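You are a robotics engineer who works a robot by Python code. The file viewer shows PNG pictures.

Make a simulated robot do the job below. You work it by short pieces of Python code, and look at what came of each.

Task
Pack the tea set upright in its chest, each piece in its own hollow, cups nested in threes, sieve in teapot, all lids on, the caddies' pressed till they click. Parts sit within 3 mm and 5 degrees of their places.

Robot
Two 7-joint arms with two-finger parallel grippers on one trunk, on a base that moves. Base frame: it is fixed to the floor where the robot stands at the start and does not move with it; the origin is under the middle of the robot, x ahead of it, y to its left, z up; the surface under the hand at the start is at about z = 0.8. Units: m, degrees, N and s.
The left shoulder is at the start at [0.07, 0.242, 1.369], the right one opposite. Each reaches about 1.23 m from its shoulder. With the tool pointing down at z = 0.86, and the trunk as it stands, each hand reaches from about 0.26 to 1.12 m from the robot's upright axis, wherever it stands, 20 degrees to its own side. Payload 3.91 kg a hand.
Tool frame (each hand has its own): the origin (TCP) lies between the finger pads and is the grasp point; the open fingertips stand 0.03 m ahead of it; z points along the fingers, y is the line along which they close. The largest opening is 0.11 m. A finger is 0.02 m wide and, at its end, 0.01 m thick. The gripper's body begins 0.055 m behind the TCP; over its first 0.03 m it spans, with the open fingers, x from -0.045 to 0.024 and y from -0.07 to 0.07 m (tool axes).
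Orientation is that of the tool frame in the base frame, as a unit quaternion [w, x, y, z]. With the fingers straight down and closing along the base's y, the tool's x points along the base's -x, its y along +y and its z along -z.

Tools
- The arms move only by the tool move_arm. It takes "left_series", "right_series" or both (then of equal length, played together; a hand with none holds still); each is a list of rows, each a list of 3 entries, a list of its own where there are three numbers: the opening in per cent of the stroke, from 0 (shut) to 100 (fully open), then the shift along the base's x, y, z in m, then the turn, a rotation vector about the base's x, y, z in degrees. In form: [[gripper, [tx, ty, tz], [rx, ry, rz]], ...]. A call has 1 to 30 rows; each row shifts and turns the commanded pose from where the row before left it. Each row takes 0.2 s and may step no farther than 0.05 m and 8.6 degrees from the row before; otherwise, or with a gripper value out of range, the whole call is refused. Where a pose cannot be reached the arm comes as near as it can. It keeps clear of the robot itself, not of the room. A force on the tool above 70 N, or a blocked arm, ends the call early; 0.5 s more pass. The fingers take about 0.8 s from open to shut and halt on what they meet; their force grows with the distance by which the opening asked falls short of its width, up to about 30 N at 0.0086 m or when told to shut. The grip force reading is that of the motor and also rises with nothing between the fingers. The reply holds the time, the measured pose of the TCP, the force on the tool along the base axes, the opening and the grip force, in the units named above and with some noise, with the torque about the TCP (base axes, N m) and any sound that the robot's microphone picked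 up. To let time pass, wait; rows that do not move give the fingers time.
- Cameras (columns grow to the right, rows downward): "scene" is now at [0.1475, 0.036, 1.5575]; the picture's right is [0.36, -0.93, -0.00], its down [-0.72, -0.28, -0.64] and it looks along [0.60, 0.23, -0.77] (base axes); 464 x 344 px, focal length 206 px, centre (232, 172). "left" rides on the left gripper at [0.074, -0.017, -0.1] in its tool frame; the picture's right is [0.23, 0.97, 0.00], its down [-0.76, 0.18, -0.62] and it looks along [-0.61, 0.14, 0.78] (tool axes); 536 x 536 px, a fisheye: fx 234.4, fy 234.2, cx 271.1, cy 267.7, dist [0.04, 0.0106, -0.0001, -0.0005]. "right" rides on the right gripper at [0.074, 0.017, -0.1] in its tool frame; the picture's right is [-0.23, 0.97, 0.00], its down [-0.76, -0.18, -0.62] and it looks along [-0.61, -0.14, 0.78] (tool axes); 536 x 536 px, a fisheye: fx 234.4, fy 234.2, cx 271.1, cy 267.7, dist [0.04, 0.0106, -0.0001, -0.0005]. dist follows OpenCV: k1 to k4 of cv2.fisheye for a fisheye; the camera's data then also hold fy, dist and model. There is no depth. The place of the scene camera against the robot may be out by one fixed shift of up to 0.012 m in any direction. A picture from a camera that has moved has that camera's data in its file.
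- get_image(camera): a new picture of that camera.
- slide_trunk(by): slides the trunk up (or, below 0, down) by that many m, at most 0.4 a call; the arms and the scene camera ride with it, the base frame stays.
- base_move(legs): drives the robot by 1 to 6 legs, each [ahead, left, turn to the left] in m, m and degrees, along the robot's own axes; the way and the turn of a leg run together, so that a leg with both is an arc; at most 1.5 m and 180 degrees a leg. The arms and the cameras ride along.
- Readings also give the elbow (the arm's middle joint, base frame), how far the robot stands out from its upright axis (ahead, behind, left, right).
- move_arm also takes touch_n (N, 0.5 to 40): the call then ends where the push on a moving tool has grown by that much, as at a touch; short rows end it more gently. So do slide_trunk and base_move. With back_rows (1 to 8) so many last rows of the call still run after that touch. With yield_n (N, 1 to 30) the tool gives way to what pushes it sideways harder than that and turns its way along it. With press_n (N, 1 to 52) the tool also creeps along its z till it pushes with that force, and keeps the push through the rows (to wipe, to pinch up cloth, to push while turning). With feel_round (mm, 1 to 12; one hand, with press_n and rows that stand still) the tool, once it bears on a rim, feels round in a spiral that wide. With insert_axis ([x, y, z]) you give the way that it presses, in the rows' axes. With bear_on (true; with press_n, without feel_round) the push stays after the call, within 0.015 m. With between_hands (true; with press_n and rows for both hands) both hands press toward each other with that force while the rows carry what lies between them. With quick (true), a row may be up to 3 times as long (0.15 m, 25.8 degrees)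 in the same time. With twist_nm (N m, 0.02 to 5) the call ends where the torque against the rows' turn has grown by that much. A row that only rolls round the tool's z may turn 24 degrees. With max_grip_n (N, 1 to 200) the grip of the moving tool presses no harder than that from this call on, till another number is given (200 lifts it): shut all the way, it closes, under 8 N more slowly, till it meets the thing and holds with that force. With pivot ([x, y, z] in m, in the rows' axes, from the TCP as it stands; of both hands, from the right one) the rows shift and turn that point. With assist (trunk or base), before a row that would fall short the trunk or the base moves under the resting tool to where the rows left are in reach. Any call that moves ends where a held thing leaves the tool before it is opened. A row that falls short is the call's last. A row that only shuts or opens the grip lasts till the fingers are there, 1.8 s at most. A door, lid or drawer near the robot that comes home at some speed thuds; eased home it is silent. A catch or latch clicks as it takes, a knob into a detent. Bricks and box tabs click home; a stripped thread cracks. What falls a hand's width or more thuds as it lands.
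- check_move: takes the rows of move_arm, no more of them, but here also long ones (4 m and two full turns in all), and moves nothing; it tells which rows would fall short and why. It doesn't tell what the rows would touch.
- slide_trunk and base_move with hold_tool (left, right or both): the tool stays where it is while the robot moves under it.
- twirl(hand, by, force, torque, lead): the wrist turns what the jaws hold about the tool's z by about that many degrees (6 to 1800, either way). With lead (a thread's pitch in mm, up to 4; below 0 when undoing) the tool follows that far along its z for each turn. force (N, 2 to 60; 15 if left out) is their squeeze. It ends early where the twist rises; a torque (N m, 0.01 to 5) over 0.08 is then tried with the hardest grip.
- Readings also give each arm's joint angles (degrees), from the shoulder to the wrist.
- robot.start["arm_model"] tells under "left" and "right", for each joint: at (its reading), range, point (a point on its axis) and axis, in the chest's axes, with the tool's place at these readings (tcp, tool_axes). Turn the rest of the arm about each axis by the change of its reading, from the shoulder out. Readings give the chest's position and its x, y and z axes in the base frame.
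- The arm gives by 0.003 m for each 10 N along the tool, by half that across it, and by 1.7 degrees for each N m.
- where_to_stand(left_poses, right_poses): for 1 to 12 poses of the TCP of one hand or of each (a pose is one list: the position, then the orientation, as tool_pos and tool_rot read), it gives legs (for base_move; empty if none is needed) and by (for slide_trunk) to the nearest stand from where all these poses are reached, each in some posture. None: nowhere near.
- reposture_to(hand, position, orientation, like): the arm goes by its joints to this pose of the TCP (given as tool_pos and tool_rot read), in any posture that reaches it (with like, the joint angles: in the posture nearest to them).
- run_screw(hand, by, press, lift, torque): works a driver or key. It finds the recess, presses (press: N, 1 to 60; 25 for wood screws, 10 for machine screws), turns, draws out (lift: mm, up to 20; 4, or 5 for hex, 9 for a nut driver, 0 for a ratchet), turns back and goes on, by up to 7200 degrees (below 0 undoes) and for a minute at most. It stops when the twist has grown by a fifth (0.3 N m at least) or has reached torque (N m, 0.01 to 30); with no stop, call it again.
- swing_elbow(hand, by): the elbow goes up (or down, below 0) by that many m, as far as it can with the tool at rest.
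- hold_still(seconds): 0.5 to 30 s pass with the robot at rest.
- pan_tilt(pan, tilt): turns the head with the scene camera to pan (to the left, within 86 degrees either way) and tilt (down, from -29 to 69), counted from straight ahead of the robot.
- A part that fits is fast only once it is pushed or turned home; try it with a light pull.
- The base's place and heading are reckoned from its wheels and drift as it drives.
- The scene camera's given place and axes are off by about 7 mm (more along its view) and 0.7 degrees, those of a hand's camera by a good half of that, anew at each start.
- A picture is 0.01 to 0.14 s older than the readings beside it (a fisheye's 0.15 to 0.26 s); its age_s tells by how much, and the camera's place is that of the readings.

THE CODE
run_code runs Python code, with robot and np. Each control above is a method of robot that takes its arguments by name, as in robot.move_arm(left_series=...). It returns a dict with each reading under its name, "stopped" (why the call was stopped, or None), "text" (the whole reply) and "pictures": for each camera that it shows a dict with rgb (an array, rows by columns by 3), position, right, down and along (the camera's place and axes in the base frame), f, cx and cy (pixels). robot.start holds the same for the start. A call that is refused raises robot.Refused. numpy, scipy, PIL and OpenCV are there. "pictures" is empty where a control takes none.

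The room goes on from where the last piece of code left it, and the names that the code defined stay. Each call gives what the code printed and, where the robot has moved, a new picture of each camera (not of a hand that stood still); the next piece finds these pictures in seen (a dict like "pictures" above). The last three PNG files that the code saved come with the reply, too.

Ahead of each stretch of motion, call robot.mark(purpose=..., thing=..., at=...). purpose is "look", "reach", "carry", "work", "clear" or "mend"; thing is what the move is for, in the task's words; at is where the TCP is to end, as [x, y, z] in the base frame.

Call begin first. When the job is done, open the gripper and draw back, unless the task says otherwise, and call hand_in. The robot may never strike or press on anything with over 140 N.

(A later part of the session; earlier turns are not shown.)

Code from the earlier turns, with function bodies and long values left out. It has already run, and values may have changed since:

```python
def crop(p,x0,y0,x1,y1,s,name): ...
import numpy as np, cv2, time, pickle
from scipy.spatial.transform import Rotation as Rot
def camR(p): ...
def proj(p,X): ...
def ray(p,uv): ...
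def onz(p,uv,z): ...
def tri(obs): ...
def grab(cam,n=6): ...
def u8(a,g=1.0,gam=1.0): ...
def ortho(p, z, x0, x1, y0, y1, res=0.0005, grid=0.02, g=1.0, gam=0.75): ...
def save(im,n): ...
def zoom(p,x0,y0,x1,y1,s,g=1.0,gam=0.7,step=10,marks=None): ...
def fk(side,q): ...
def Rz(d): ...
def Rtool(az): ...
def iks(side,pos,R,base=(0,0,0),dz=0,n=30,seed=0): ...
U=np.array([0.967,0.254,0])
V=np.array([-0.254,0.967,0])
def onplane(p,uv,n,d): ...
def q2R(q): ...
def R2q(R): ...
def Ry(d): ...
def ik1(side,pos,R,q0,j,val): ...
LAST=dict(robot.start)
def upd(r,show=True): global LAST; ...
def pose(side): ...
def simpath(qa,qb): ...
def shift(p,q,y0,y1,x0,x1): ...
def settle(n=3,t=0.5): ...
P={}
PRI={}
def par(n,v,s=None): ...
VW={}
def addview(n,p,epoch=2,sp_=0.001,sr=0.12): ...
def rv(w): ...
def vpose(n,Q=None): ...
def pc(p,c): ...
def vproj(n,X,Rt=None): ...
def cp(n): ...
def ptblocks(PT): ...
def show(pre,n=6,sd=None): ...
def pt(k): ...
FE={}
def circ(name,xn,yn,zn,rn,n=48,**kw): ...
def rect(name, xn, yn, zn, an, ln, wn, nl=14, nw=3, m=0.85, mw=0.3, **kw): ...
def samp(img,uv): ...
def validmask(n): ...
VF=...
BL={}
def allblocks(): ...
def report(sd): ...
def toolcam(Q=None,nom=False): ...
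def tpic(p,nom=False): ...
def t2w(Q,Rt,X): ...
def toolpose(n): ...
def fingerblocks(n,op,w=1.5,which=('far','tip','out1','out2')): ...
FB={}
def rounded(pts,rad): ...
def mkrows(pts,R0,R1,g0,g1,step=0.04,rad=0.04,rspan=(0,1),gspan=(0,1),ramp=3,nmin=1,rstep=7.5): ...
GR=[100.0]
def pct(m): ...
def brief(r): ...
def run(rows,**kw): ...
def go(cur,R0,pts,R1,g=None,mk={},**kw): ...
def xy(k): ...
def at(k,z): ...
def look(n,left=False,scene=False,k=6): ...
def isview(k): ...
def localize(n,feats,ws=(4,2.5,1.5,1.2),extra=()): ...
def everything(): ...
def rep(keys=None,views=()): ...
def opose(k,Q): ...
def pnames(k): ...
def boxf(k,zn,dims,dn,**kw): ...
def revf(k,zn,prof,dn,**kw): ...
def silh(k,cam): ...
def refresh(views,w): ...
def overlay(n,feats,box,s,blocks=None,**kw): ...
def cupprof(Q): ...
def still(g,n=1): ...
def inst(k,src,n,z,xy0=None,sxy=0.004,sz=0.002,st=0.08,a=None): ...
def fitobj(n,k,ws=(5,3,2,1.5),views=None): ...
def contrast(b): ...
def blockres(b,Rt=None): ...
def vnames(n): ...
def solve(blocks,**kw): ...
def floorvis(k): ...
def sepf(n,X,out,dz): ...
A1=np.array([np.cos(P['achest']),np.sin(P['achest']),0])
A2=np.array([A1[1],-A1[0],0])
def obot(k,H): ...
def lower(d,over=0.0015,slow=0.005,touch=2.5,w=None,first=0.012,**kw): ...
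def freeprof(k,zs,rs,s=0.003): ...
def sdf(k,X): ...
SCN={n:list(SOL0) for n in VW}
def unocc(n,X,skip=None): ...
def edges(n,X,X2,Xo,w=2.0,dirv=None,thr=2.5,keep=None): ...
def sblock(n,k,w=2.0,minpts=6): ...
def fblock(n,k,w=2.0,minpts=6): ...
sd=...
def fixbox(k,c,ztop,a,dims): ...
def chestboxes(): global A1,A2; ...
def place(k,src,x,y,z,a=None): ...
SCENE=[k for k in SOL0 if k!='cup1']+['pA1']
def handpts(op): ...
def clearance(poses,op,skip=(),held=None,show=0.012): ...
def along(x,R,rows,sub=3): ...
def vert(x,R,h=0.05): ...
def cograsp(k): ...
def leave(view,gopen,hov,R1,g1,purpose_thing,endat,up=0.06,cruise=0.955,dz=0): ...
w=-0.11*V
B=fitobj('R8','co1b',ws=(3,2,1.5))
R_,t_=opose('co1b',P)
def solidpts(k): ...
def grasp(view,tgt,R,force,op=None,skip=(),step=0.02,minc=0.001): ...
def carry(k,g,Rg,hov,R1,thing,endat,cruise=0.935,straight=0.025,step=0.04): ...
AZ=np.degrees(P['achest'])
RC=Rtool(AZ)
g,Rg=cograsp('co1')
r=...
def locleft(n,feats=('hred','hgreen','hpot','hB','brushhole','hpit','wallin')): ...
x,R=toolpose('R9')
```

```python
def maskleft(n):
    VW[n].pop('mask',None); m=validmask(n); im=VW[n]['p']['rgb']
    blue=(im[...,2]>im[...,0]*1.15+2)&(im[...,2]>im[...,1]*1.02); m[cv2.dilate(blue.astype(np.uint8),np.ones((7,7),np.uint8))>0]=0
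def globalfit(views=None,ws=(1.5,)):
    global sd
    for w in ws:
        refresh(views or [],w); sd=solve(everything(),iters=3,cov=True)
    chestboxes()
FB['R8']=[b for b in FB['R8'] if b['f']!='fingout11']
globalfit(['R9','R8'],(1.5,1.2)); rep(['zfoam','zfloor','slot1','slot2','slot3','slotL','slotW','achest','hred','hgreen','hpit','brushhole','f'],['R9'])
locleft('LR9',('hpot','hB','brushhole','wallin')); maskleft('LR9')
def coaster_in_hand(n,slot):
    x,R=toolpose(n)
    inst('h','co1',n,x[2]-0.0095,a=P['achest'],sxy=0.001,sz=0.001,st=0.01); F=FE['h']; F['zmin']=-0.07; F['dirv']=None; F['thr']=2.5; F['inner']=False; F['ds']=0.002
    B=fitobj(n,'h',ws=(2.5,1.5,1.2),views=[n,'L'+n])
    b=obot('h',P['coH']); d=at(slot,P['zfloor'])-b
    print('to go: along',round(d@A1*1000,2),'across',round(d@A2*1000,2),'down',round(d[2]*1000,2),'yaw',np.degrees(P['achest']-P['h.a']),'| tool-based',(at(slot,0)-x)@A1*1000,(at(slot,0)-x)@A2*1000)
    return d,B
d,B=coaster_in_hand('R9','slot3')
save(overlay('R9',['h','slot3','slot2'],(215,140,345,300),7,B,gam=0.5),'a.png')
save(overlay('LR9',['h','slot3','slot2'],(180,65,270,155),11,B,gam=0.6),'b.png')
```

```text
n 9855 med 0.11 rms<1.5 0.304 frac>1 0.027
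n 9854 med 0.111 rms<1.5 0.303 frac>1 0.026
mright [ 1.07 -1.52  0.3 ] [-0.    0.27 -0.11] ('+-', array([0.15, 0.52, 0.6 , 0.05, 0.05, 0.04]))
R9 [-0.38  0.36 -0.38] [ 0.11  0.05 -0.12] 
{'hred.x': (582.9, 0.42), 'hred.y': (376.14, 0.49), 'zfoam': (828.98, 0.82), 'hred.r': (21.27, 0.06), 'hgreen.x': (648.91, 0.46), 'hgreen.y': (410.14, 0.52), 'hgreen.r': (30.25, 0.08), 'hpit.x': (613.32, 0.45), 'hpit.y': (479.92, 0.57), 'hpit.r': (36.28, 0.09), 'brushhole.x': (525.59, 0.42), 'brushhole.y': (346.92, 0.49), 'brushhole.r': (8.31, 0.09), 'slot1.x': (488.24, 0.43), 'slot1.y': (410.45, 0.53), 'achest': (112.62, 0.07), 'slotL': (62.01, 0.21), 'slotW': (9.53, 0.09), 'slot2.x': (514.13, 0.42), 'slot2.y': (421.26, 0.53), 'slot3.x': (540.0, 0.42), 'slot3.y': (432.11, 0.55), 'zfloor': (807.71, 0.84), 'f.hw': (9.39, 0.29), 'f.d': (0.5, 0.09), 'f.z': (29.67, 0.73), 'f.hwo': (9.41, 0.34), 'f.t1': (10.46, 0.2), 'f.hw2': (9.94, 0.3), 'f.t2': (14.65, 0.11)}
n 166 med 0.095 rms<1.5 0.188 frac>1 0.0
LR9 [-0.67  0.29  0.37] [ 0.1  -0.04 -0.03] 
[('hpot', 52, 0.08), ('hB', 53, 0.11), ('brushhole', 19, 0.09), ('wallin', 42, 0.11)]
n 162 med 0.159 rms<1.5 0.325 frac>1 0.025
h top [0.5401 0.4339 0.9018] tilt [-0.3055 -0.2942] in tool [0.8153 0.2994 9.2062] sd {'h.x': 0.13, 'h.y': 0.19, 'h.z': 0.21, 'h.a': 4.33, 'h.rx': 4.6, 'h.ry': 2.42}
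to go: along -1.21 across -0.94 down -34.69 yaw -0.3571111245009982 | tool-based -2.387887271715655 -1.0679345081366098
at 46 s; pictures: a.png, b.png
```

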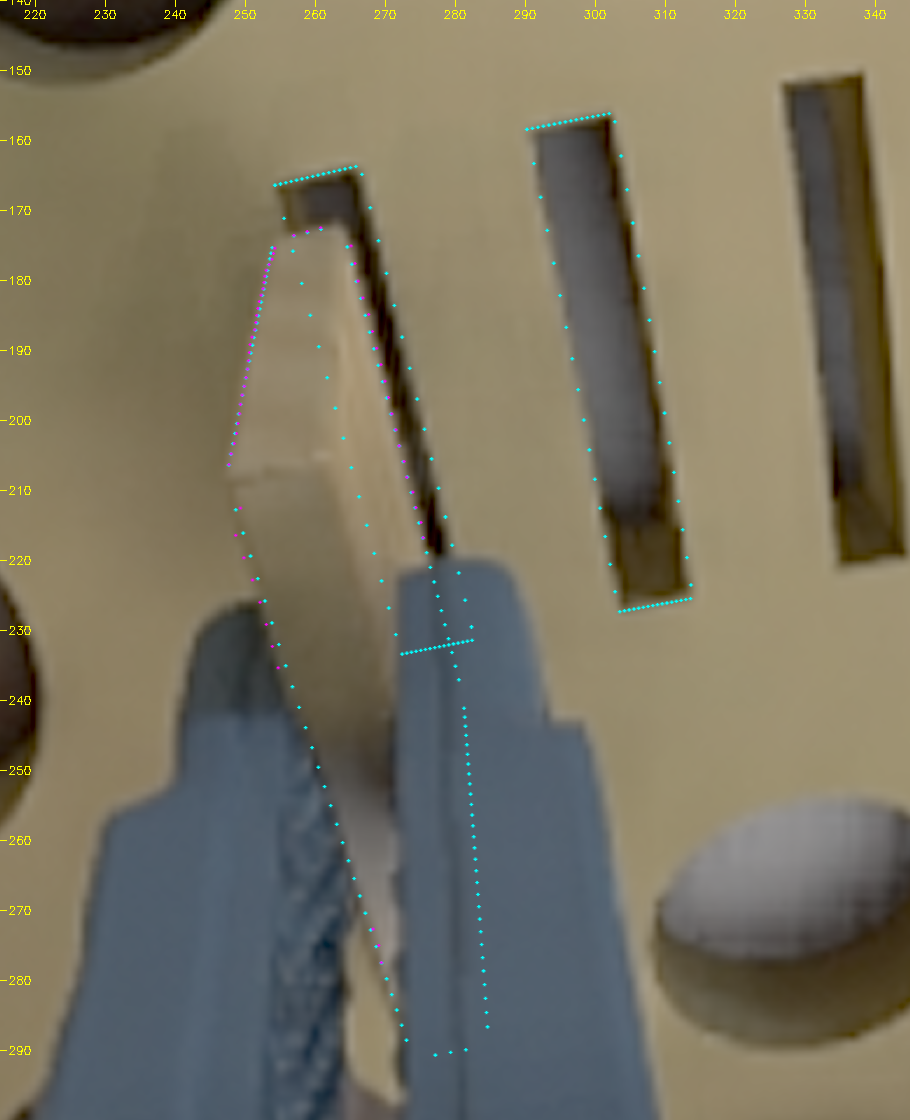

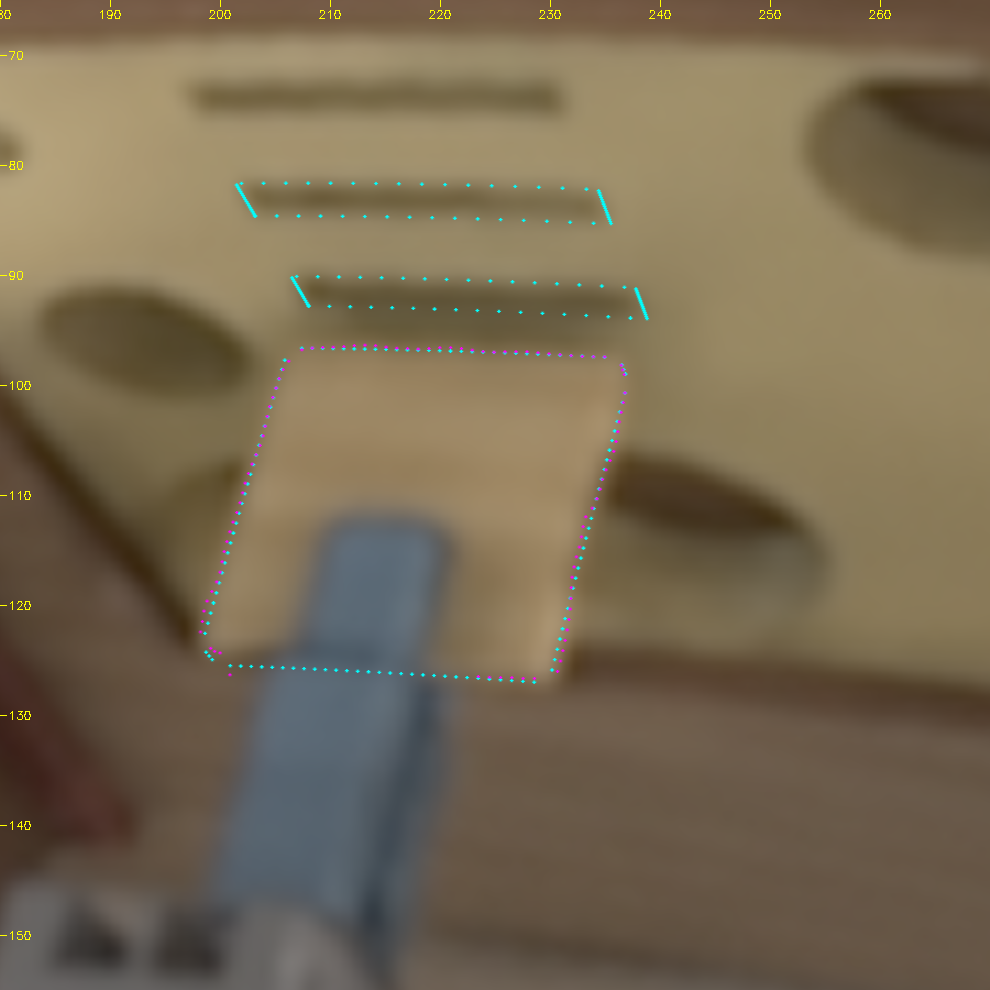

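```python
def nudge(d,w=None,n=2,**kw):
    w=np.zeros(3) if w is None else np.degrees(w); g=GR[0]; d=np.array(d,float)
    fl=[.65,.35] if n==2 else [1/n]*n; fz=[.5,.5] if n==2 else [1/n]*n
    return run([[g,[float(d[0]*a),float(d[1]*a),float(d[2]*b)],(w*a).tolist()] for a,b in zip(fl,fz)],**kw)
DEP=P['zfoam']-P['zfloor']
nudge([d[0],d[1],d[2]+DEP+0.004],w=np.radians([0,0,-0.1]))
def chestlook(n,feats,lfeats=('hpot','hB','brushhole','wallin'),left=True):
    look(n,left=left); SCN[n]=list(SCENE); localize(n,feats,ws=(5,3,2,1.2))
    if left: SCN['L'+n]=list(SCENE); maskleft('L'+n); locleft('L'+n,lfeats)
CF=['hred','hgreen','hpit','hB','brushhole','slot1','slot2','hredF','hgreenF','hpitF','foamedge']
chestlook('R10',CF)
d,B=coaster_in_hand('R10','slot3')
save(overlay('R10',['h','slot3','slot2'],(215,140,345,300),7,B,gam=0.5),'a.png')
```

```text
t 46.6 stop None pos [0.5387, 0.4321, 0.9018] F [-0.4, -0.2, 0.2] T [-0.02, 0.01, -0.03] open 0.007 gf 21.5 q [54.0, 17.1, -80.5, 85.5, 55.6, -85.0, -9.0] elb [0.6222, -0.0631, 1.1603] trunk [-0.909, 0.031]
n 401 med 0.092 rms<1.5 0.163 frac>1 0.0
R10 [ 0.52 -0.27 -0.28] [ 0.04  0.02 -0.06] 
[('hred', 47, 0.07), ('hgreen', 54, 0.08), ('hpit', 46, 0.12), ('hB', 30, 0.09), ('brushhole', 16, 0.12), ('slot1', 34, 0.12), ('slot2', 34, 0.1), ('hredF', 18, 0.07), ('hgreenF', 17, 0.07), ('hpitF', 17, 0.13), ('foamedge', 88, 0.09)]
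n 167 med 0.099 rms<1.5 0.186 frac>1 0.0
LR10 [-0.73  0.38  0.4 ] [ 0.11 -0.03 -0.04] 
[('hpot', 52, 0.07), ('hB', 53, 0.11), ('brushhole', 19, 0.14), ('wallin', 43, 0.1)]
n 154 med 0.116 rms<1.5 0.347 frac>1 0.039
h top [0.5398 0.4312 0.8933] tilt [-0.1862 -0.3046] in tool [0.9261 0.2828 8.7301] sd {'h.x': 0.14, 'h.y': 0.18, 'h.z': 0.21, 'h.a': 4.51, 'h.rx': 4.59, 'h.ry': 2.37}
to go: along 1.13 across 0.29 down -26.14 yaw -0.3114859136929812 | tool-based -0.05842312967755137 0.23412922649060816
at 47 s; pictures: scene, right, a.png
```

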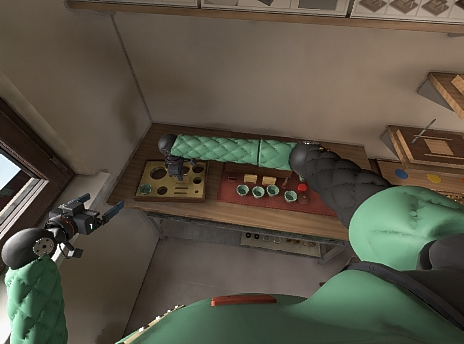

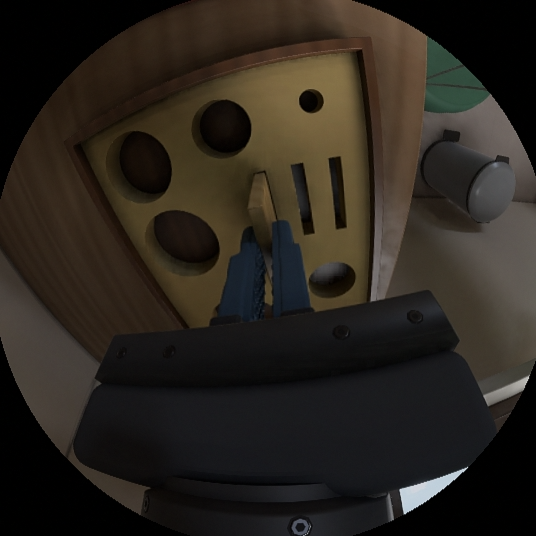

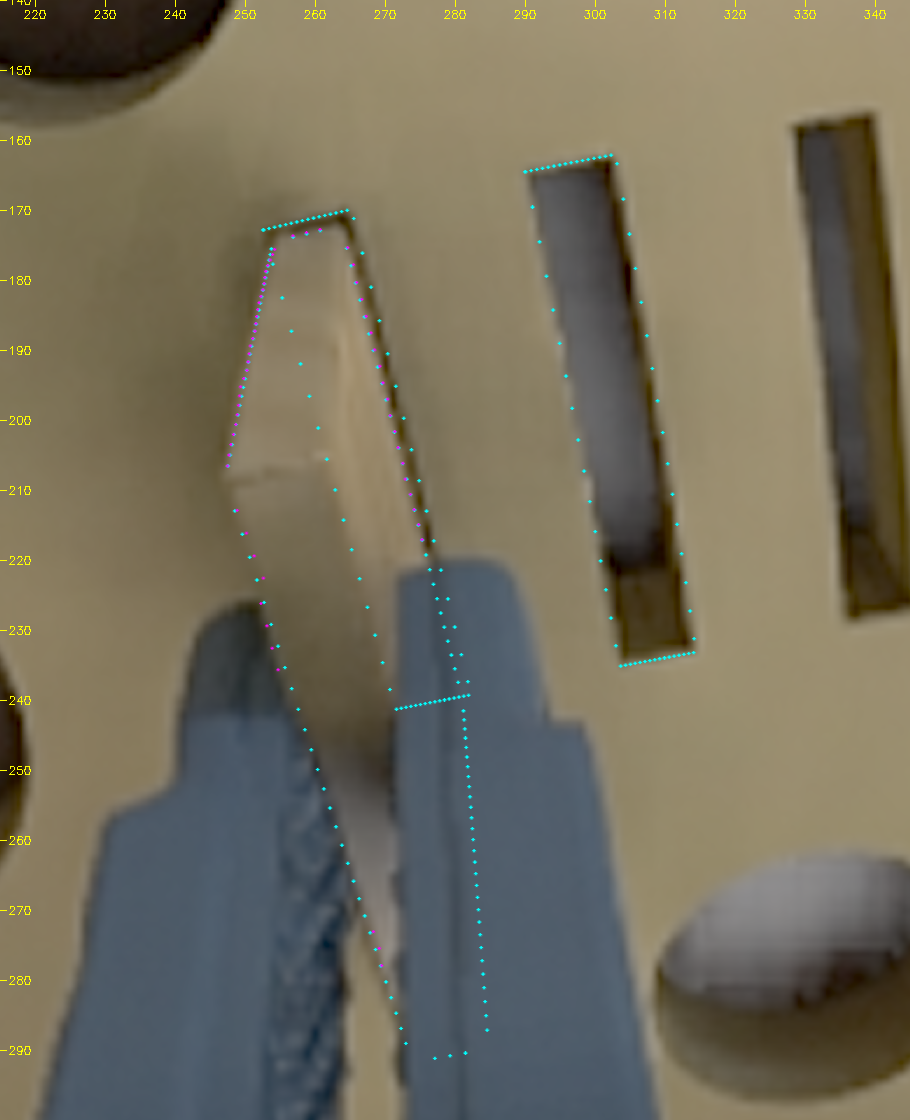

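```python
def insert(d,gap,over=0.002,touch=3.0,w=None,**kw):
    g=GR[0]; h=-d[2]; w=np.zeros(3) if w is None else np.degrees(w); a=max(gap-0.002,0.0005)
    rows=[[g,[d[0],d[1],-a*0.5],w.tolist()],[g,[0,0,-a*0.5],[0,0,0]]]+[[g,[0,0,-0.002],[0,0,0]] for i in range(2)]
    rest=h-a-0.004-0.003
    if rest>0: n=int(np.ceil(rest/0.0045)); rows+=[[g,[0,0,-rest/n],[0,0,0]] for i in range(n)]
    last=min(0.003,h-a-0.004)+over; m=max(1,int(np.ceil(last/0.0017))); rows+=[[g,[0,0,-last/m],[0,0,0]] for i in range(m)]
    rows=[[float(r[0]),[float(a) for a in r[1]],[float(a) for a in r[2]]] for r in rows]
    z0=LAST['right_tool_pos'][2]; r=run(rows,touch_n=touch,**kw); print('went down',round((z0-r['right_tool_pos'][2])*1000,1),'of',round(h*1000,1)); return r
r=insert(np.r_[d[:2]*0.7,d[2]],-d[2]-DEP)
chestlook('R11',CF)
d,B=coaster_in_hand('R11','slot3'); print(LAST['right_wrist_force'])
save(overlay('R11',['h','slot3','slot2'],(215,140,345,300),7,B,gam=0.5),'a.png')
```

```text
t 50.0 stop stopped in row 11 (right hand): the force on the tool changed by as much as was asked; the commanded pose now lies on the row's line, as far along as the tool got pos [0.5407, 0.4334, 0.8777] F [-0.3, 0.2, -0.1] T [-0.03, 0.0, 0.02] open 0.007 gf 22.0 q [53.3, 16.5, -81.6, 83.2, 55.1, -82.8, -9.7] elb [0.6149, -0.0605, 1.1529] trunk [-0.909, 0.031]
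   >> stopped in row 11 (right hand): the force on the tool changed by as much as was asked; the commanded pose now lies on the row's line, as far along as the tool got
went down 24.1 of 26.1
n 389 med 0.097 rms<1.5 0.187 frac>1 0.0
R11 [ 0.8  -0.96 -0.6 ] [ 0.09  0.08 -0.04] 
[('hred', 48, 0.07), ('hgreen', 54, 0.09), ('hpit', 48, 0.11), ('hB', 19, 0.15), ('brushhole', 18, 0.1), ('slot1', 34, 0.1), ('slot2', 34, 0.13), ('hredF', 20, 0.03), ('hgreenF', 18, 0.09), ('hpitF', 17, 0.19), ('foamedge', 79, 0.1)]
n 167 med 0.116 rms<1.5 0.205 frac>1 0.0
LR11 [-0.76  0.24  0.5 ] [ 0.11 -0.04 -0.04] 
[('hpot', 52, 0.09), ('hB', 53, 0.13), ('brushhole', 19, 0.15), ('wallin', 43, 0.09)]
n 121 med 0.221 rms<1.5 0.539 frac>1 0.107
h top [0.5403 0.4328 0.8666] tilt [ 0.4892 -0.131 ] in tool [ 0.3191 -0.3651  9.9623] sd {'h.x': 0.2, 'h.y': 0.22, 'h.z': 0.24, 'h.a': 6.95, 'h.rx': 5.03, 'h.ry': 3.05}
to go: along -0.94 across -0.84 down 0.5 yaw 0.06403998491110915 | tool-based -0.7965793738562458 -0.1380211205783968
[0.3, -0.3, 0.6]
at 50 s; pictures: scene, right, a.png
```

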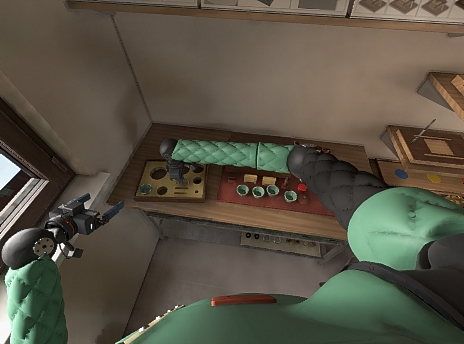

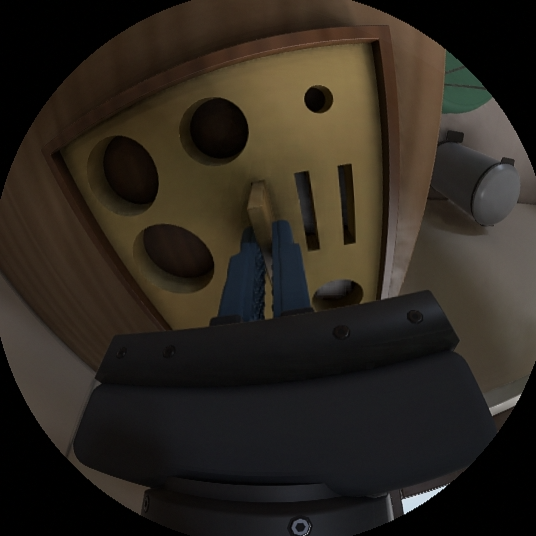

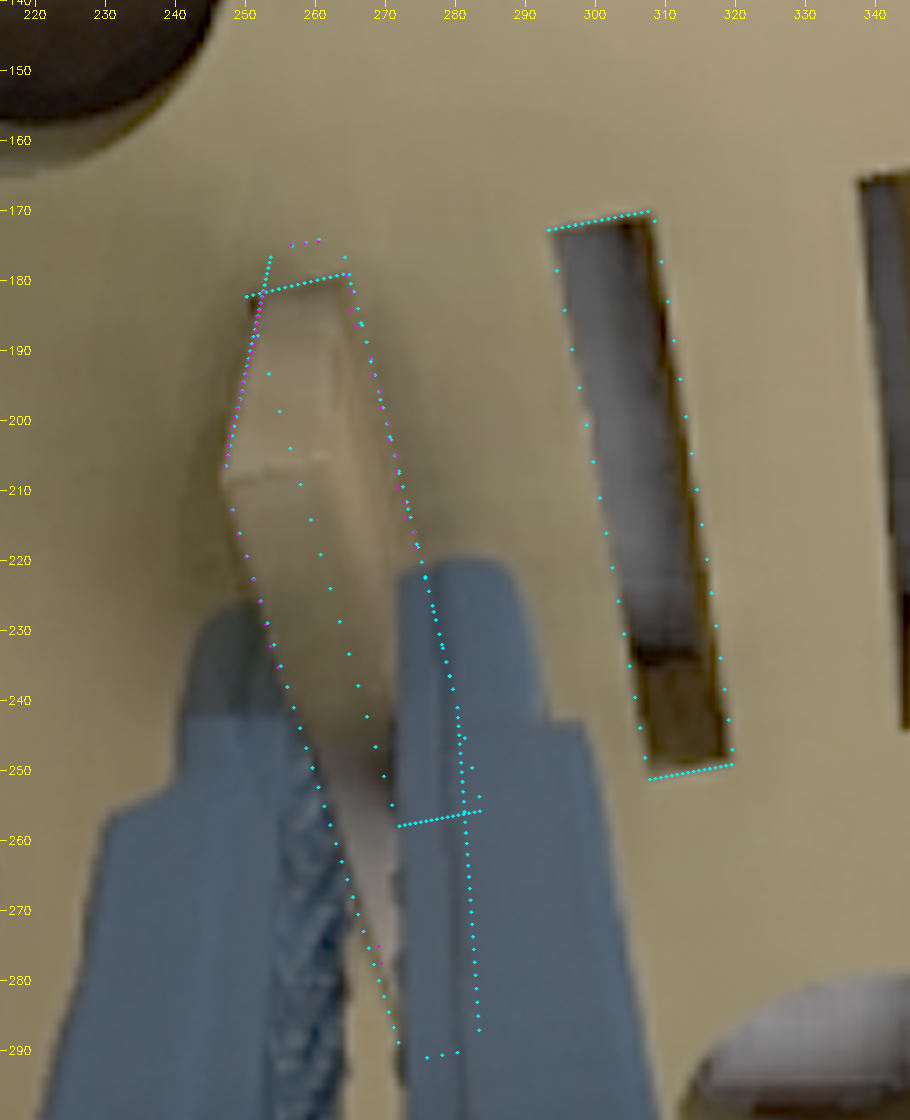

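```python
place('pc3','co1',P['slot3.x'],P['slot3.y'],P['zfloor']+P['coH'],P['achest']); SCENE.append('pc3')
def leave(view,gopen,hov,R1,g1,purpose_thing,endat,up=0.06,cruise=0.945,dz=0):
    x,R=toolpose(view) if isinstance(view,str) else view
    zc=max(cruise,x[2]+up,hov[2])
    pts=[x,np.r_[x[:2],zc],np.r_[hov[:2],zc]]+([hov] if zc-hov[2]>0.002 else [])
    rows=mkrows(pts,R,R1,pct(gopen),pct(g1),step=0.045,rad=[min(0.05,zc-x[2]-0.025),0.04],rspan=(0.15,0.9),gspan=(0.2,0.8))
    k=next(i for i in range(len(rows)) if abs(rows[i][0]-pct(gopen))>1e-6) if abs(g1-gopen)>1e-6 else len(rows)
    for r_ in rows[k+1:]: r_[0]=pct(g1)
    if k<len(rows): rows[k][0]=pct(gopen)
    A=along(x,R,rows); c=min(clearance(A[:3*k+3],gopen),clearance(A[3*k+2:] or A[-1:],g1))
    t=robot.check_move(right_series=rows)['text']
    if t!='every row is in reach' or c<-0.0005: print(t,c); return None
    robot.mark(purpose='clear',thing=purpose_thing[0],at=(x+[0,0,up]).tolist())
    r=run(still(pct(gopen)))
    robot.mark(purpose='reach',thing=purpose_thing[1],at=[float(a) for a in endat])
    return run(rows)
def traylook(n,feats):
    look(n); SCN[n]=list(SCENE); localize(n,feats,ws=(5,3,2,1.2))
    x,R=toolpose(n); print('tool',x)
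g,Rg=cograsp('co2')
r=leave('R11',0.016,g+[0,0,0.04],Rg,0.02,('coaster','coaster'),g)
traylook('R12',['cup2','cup3','cup4','co2','co3'])
save(overlay('R12',VF['R12']+['brush'],(170,0,400,280),4,BL['R12'],gam=0.6),'a.png')
```

```text
clearance mm {'pc3': 4.2}
clearance mm {}
t 52.1 stop None pos [0.5409, 0.4334, 0.8772] F [-0.4, -0.4, 1.5] T [0.01, 0.0, 0.02] open 0.016 gf 0.0 q [53.3, 16.4, -81.6, 83.1, 55.1, -82.9, -9.8] elb [0.6136, -0.0614, 1.1492] trunk [-0.909, 0.031]
   >> right_mean force: [-0.05, -0.11, 0.01]
t 55.6 stop None pos [0.6912, 0.1406, 0.915] F [-1.1, 0.4, 0.0] T [-0.02, 0.0, 0.03] open 0.0198 gf 0.0 q [49.5, 48.8, -76.6, 104.1, 59.9, -79.0, -14.1] elb [0.6712, -0.351, 1.2211] trunk [-0.909, 0.031]
n 264 med 0.116 rms<1.5 0.267 frac>1 0.008
R12 [ 0.46 -0.99 -0.31] [ 0.05 -0.05  0.01] 
[('cup2', 67, 0.1), ('cup3', 58, 0.11), ('cup4', 58, 0.1), ('co2', 39, 0.27), ('co3', 42, 0.11)]
tool [0.6923 0.1406 0.916 ]
at 56 s; pictures: scene, right, a.png
```

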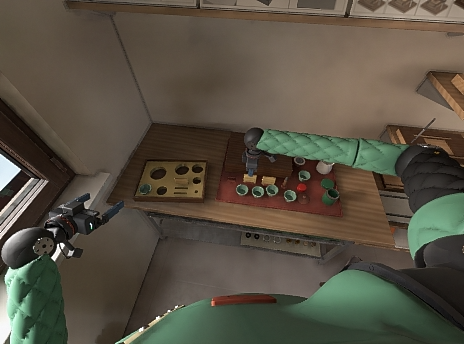

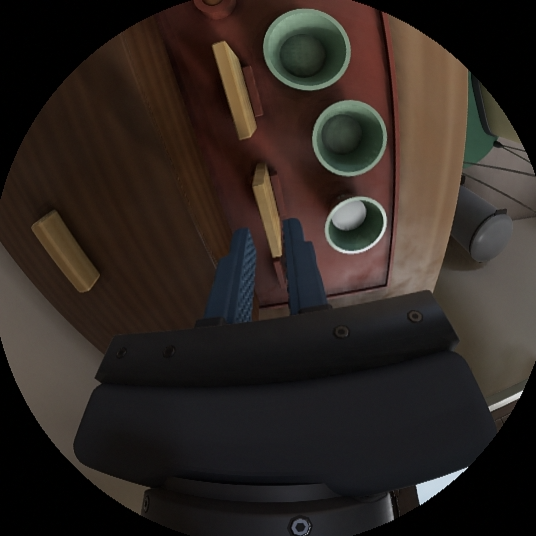

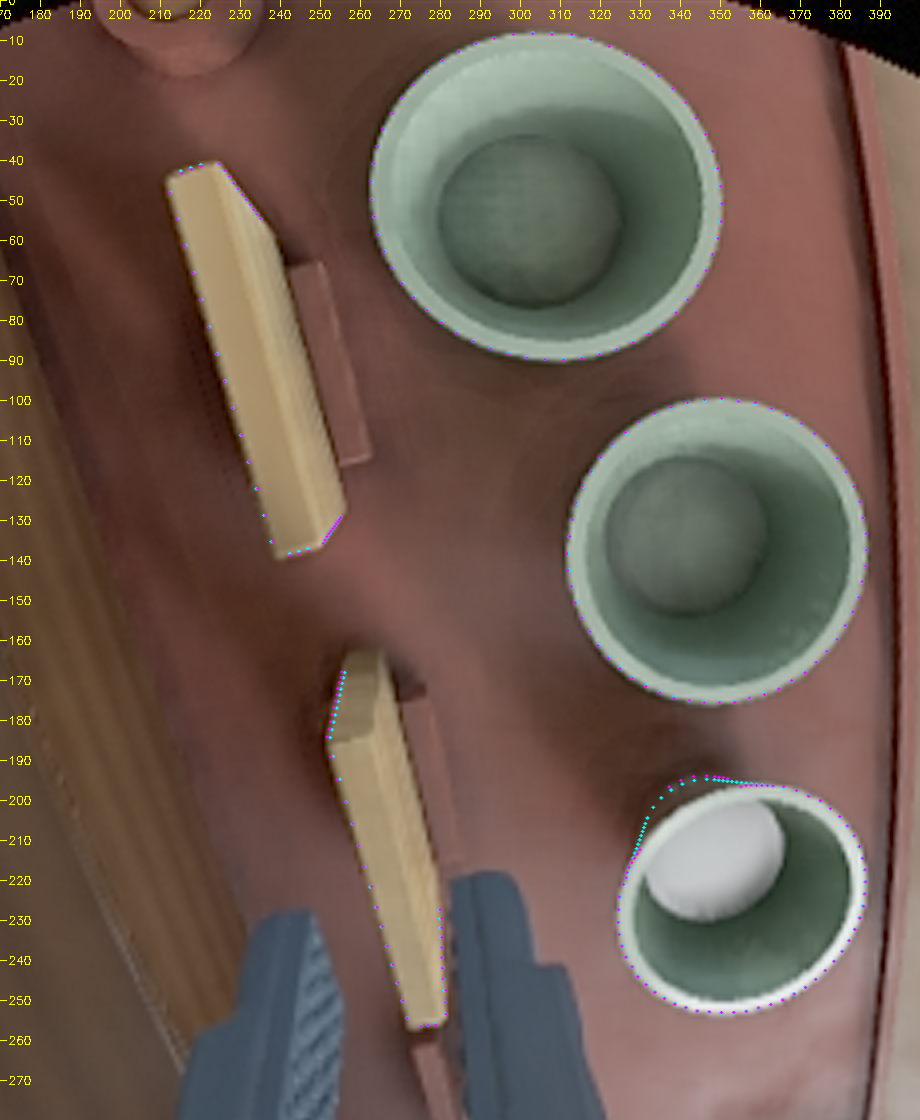

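```python
g,Rg=cograsp('co2')
r=grasp('R12',g,Rg,20)
if r and 0.004<r['right_opening']<0.009:
    r=carry('co2',g,Rg,at('slot2',0.911),RC,'coaster',at('slot2',0.877),cruise=0.948)
    if r:
        CF=['hred','hgreen','hpit','hB','brushhole','slot1','hredF','hgreenF','foamedge']
        chestlook('R13',CF); d,B=coaster_in_hand('R13','slot2')
        save(overlay('R13',['h','slot2','pc3'],(185,130,345,300),6.5,B,gam=0.5),'a.png')
```

```text
clearance mm {'co2': 6.4}
t 56.9 stop None pos [0.6938, 0.1432, 0.8753] F [-0.1, 0.1, 0.4] T [-0.01, 0.02, 0.01] open 0.0198 gf 0.2 q [47.8, 47.0, -77.3, 100.5, 58.6, -77.1, -15.2] elb [0.6614, -0.3433, 1.2014] trunk [-0.909, 0.031]
t 57.8 stop None pos [0.6939, 0.1427, 0.8755] F [0.4, -0.5, -0.5] T [0.0, 0.01, -0.01] open 0.0073 gf 20.8 q [47.7, 47.1, -77.3, 100.6, 58.4, -76.9, -15.2] elb [0.6621, -0.3421, 1.2036] trunk [-0.909, 0.031]
   >> right_mean force: [-0.11, -0.18, -0.19]
clearance mm {}
t 61.7 stop None pos [0.5161, 0.4215, 0.9123] F [1.0, 0.2, -1.2] T [0.02, -0.03, -0.01] open 0.0073 gf 20.4 q [53.5, 17.5, -80.7, 89.0, 55.5, -86.7, -6.3] elb [0.622, -0.0688, 1.1567] trunk [-0.909, 0.031]
n 327 med 0.081 rms<1.5 0.166 frac>1 0.0
R13 [ 0.62 -0.01 -0.23] [ 0.03 -0.04 -0.05] 
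[('hred', 49, 0.1), ('hgreen', 53, 0.07), ('hpit', 47, 0.09), ('hB', 23, 0.1), ('slot1', 34, 0.1), ('hredF', 17, 0.04), ('hgreenF', 17, 0.07), ('foamedge', 87, 0.08)]
n 168 med 0.099 rms<1.5 0.189 frac>1 0.0
LR13 [-0.09  0.13  0.68] [ 0.08 -0.05 -0.07] 
[('hpot', 52, 0.08), ('hB', 53, 0.13), ('brushhole', 19, 0.11), ('wallin', 44, 0.1)]
n 157 med 0.12 rms<1.5 0.283 frac>1 0.006
h top [0.5148 0.4214 0.9028] tilt [-0.2704  0.3851] in tool [1.1906 0.2073 8.6998] sd {'h.x': 0.13, 'h.y': 0.16, 'h.z': 0.2, 'h.a': 4.29, 'h.rx': 4.25, 'h.ry': 2.33}
to go: along 0.2 across -0.17 down -35.69 yaw -0.33493642972168297 | tool-based -1.1046595539943198 -0.9229122186130659
at 62 s; pictures: scene, right, a.png
```

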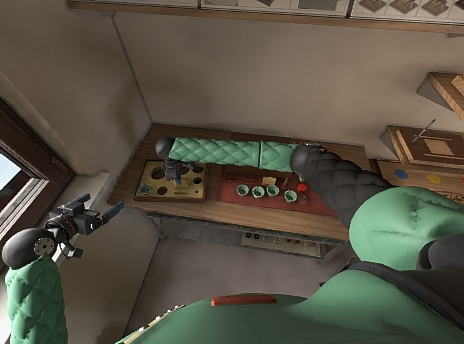

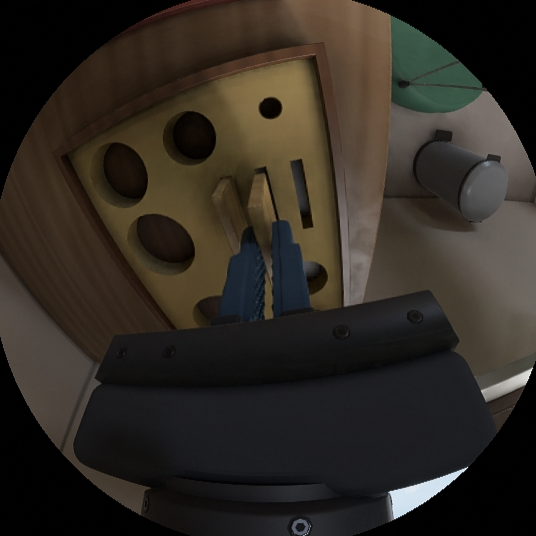

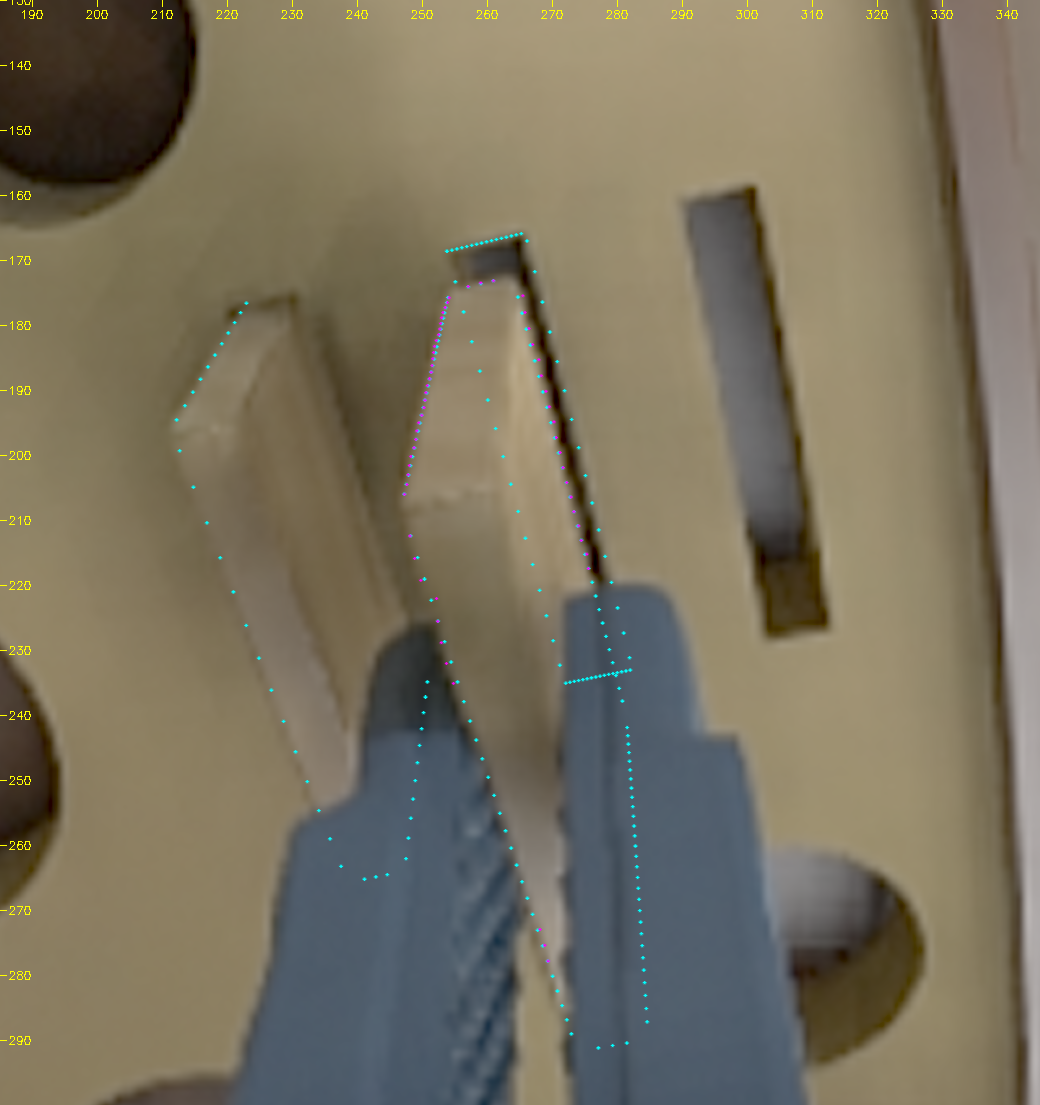

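```python
def insert(d,gap,over=0.002,touch=3.0,w=None,**kw):
    g=GR[0]; h=-d[2]; w=np.zeros(3) if w is None else np.degrees(w); a=max(gap-0.002,0.0005); n=max(2,int(np.ceil(a/0.0048)))
    rows=[[g,[d[0]*(i==0),d[1]*(i==0),-a/n],(w*(i==0)).tolist()] for i in range(n)]+[[g,[0,0,-0.002],[0,0,0]] for i in range(2)]
    rest=h-a-0.004-0.003
    if rest>0: n=int(np.ceil(rest/0.0048)); rows+=[[g,[0,0,-rest/n],[0,0,0]] for i in range(n)]
    last=min(0.003,h-a-0.004)+over; m=max(1,int(np.ceil(last/0.0017))); rows+=[[g,[0,0,-last/m],[0,0,0]] for i in range(m)]
    rows=[[float(r[0]),[float(a) for a in r[1]],[float(a) for a in r[2]]] for r in rows]
    z0=LAST['right_tool_pos'][2]; r=run(rows,touch_n=touch,**kw); r['down']=z0-r['right_tool_pos'][2]; print('went down',round(r['down']*1000,1),'of',round(h*1000,1)); return r
r=insert(np.r_[d[:2]-0.0003*A1[:2]-0.0002*A2[:2],d[2]],-d[2]-DEP)
chestlook('R14',CF,left=False); x,R=toolpose('R14'); print(x,(at('slot2',0)-x)@A1*1000,(at('slot2',0)-x)@A2*1000,LAST['right_wrist_force'])
```

```text
t 65.2 stop stopped in row 12 (right hand): the force on the tool changed by as much as was asked; the commanded pose now lies on the row's line, as far along as the tool got pos [0.5146, 0.4221, 0.8755] F [0.1, 0.0, -0.5] T [-0.05, -0.01, 0.03] open 0.0073 gf 21.0 q [51.8, 16.8, -81.5, 86.2, 54.0, -84.2, -7.4] elb [0.6098, -0.0702, 1.1408] trunk [-0.91, 0.03]
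   >> stopped in row 12 (right hand): the force on the tool changed by as much as was asked; the commanded pose now lies on the row's line, as far along as the tool got
went down 36.7 of 35.7
n 304 med 0.102 rms<1.5 0.163 frac>1 0.0
R14 [-0.08  0.15 -0.52] [ 0.12 -0.    0.09] 
[('hred', 52, 0.09), ('hgreen', 53, 0.09), ('hpit', 47, 0.11), ('hB', 8, 0.11), ('slot1', 34, 0.15), ('hredF', 18, 0.08), ('hgreenF', 17, 0.15), ('foamedge', 75, 0.11)]
[0.5144 0.4218 0.8755] -0.34332539910462423 -0.4664181007918352 [-0.7, -0.1, 0.4]
at 66 s; pictures: scene, right
```

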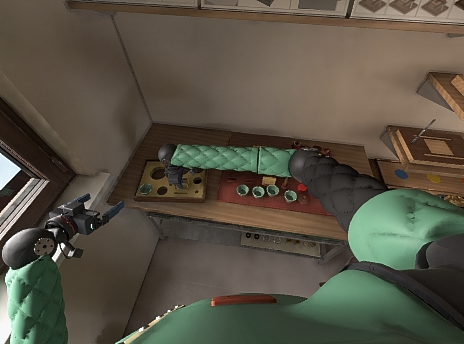

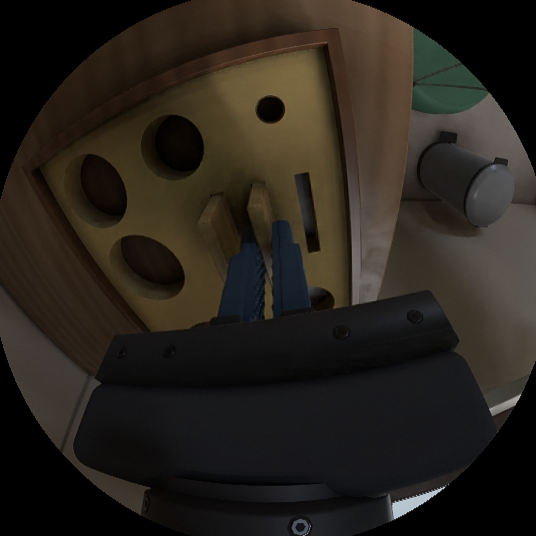

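```python
place('pc2','co1',P['slot2.x'],P['slot2.y'],P['zfloor']+P['coH'],P['achest']); SCENE.append('pc2')
g,Rg=cograsp('co3')
r=leave('R14',0.0155,g+[0,0,0.04],Rg,0.02,('coaster','coaster'),g)
traylook('R15',['cup3','cup4','cup5','co3'])
save(overlay('R15',VF['R15']+['brush','redlid','potlid','cup6'],(100,0,400,280),4,BL['R15'],gam=0.6),'a.png')
ok=all(np.median(np.abs(blockres(b)))<0.4 for b in BL['R15']) and len(BL['R15'])==4
r=grasp('R15',g,Rg,20) if ok else None
if r and 0.004<r['right_opening']<0.009:
    r=carry('co3',g,Rg,at('slot1',0.911),RC,'coaster',at('slot1',0.877),cruise=0.95)
    if r:
        CF=['hred','hgreen','hpit','hB','brushhole','hredF','hgreenF','foamedge']
        chestlook('R16',CF); d,B=coaster_in_hand('R16','slot1')
        save(overlay('R16',['h','slot1','pc3','pc2'],(155,130,345,300),6.5,B,gam=0.5),'b.png')
```

```text
clearance mm {'pc3': 5.8, 'pc2': 3.8}
clearance mm {}
t 66.3 stop None pos [0.5149, 0.4225, 0.8757] F [-0.6, 0.0, -0.7] T [0.05, -0.01, 0.01] open 0.0151 gf 0.0 q [51.9, 16.8, -81.4, 86.1, 54.1, -84.4, -7.5] elb [0.6096, -0.0678, 1.1446] trunk [-0.91, 0.03]
   >> right_mean force: [-0.06, 0.0, 0.59]
t 70.3 stop None pos [0.7177, 0.0556, 0.9166] F [0.4, -0.1, 0.5] T [-0.02, -0.02, 0.0] open 0.02 gf 0.0 q [46.7, 57.0, -74.9, 107.1, 61.1, -76.2, -19.0] elb [0.6542, -0.4233, 1.2488] trunk [-0.91, 0.03]
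n 220 med 0.157 rms<1.5 0.297 frac>1 0.0
R15 [ 0.63 -0.6  -0.23] [0.1  0.02 0.1 ] 
[('cup3', 72, 0.17), ('cup4', 58, 0.1), ('cup5', 58, 0.16), ('co3', 32, 0.23)]
tool [0.718  0.0548 0.918 ]
clearance mm {'cup4': 4.7, 'co3': 6.4}
t 72.1 stop None pos [0.7168, 0.054, 0.8765] F [-0.5, 0.8, -0.3] T [0.0, -0.02, 0.0] open 0.02 gf 0.0 q [44.5, 55.5, -75.6, 104.0, 59.2, -73.5, -19.2] elb [0.6487, -0.4189, 1.2296] trunk [-0.91, 0.03]
t 73.0 stop None pos [0.7169, 0.054, 0.8763] F [0.6, 0.2, -0.2] T [-0.03, -0.01, 0.01] open 0.007 gf 21.3 q [44.4, 55.6, -75.5, 104.1, 58.9, -73.2, -19.1] elb [0.6457, -0.4187, 1.2302] trunk [-0.91, 0.03]
   >> right_mean force: [0.02, -0.03, 0.08]
clearance mm {'cup4': 11.1}
t 77.4 stop None pos [0.4881, 0.4081, 0.9096] F [-0.5, -1.7, -0.3] T [0.01, 0.03, 0.03] open 0.007 gf 21.6 q [52.0, 18.0, -81.0, 92.4, 53.6, -87.5, -3.8] elb [0.6175, -0.0768, 1.1444] trunk [-0.91, 0.03]
n 269 med 0.09 rms<1.5 0.2 frac>1 0.004
R16 [-0.5  -1.13 -0.91] [-0.01  0.04 -0.1 ] 
[('hred', 51, 0.1), ('hgreen', 54, 0.08), ('hpit', 49, 0.1), ('brushhole', 14, 0.16), ('hredF', 15, 0.08), ('hgreenF', 15, 0.12), ('foamedge', 71, 0.09)]
n 170 med 0.093 rms<1.5 0.204 frac>1 0.0
LR16 [-0.02  0.17  0.65] [ 0.09 -0.04 -0.08] 
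[('hpot', 52, 0.06), ('hB', 53, 0.1), ('brushhole', 19, 0.14), ('wallin', 46, 0.12)]
n 157 med 0.115 rms<1.5 0.247 frac>1 0.013
h top [0.4885 0.4097 0.9011] tilt [-0.2611 -0.0236] in tool [-0.4418  0.069   9.2066] sd {'h.x': 0.14, 'h.y': 0.16, 'h.z': 0.19, 'h.a': 4.68, 'h.rx': 4.12, 'h.ry': 2.31}
to go: along 1.08 across 0.09 down -33.99 yaw -0.4704606718222 | tool-based 1.253334596388925 -0.04922965882110382
at 78 s; pictures: scene, right, a.png, b.png
```

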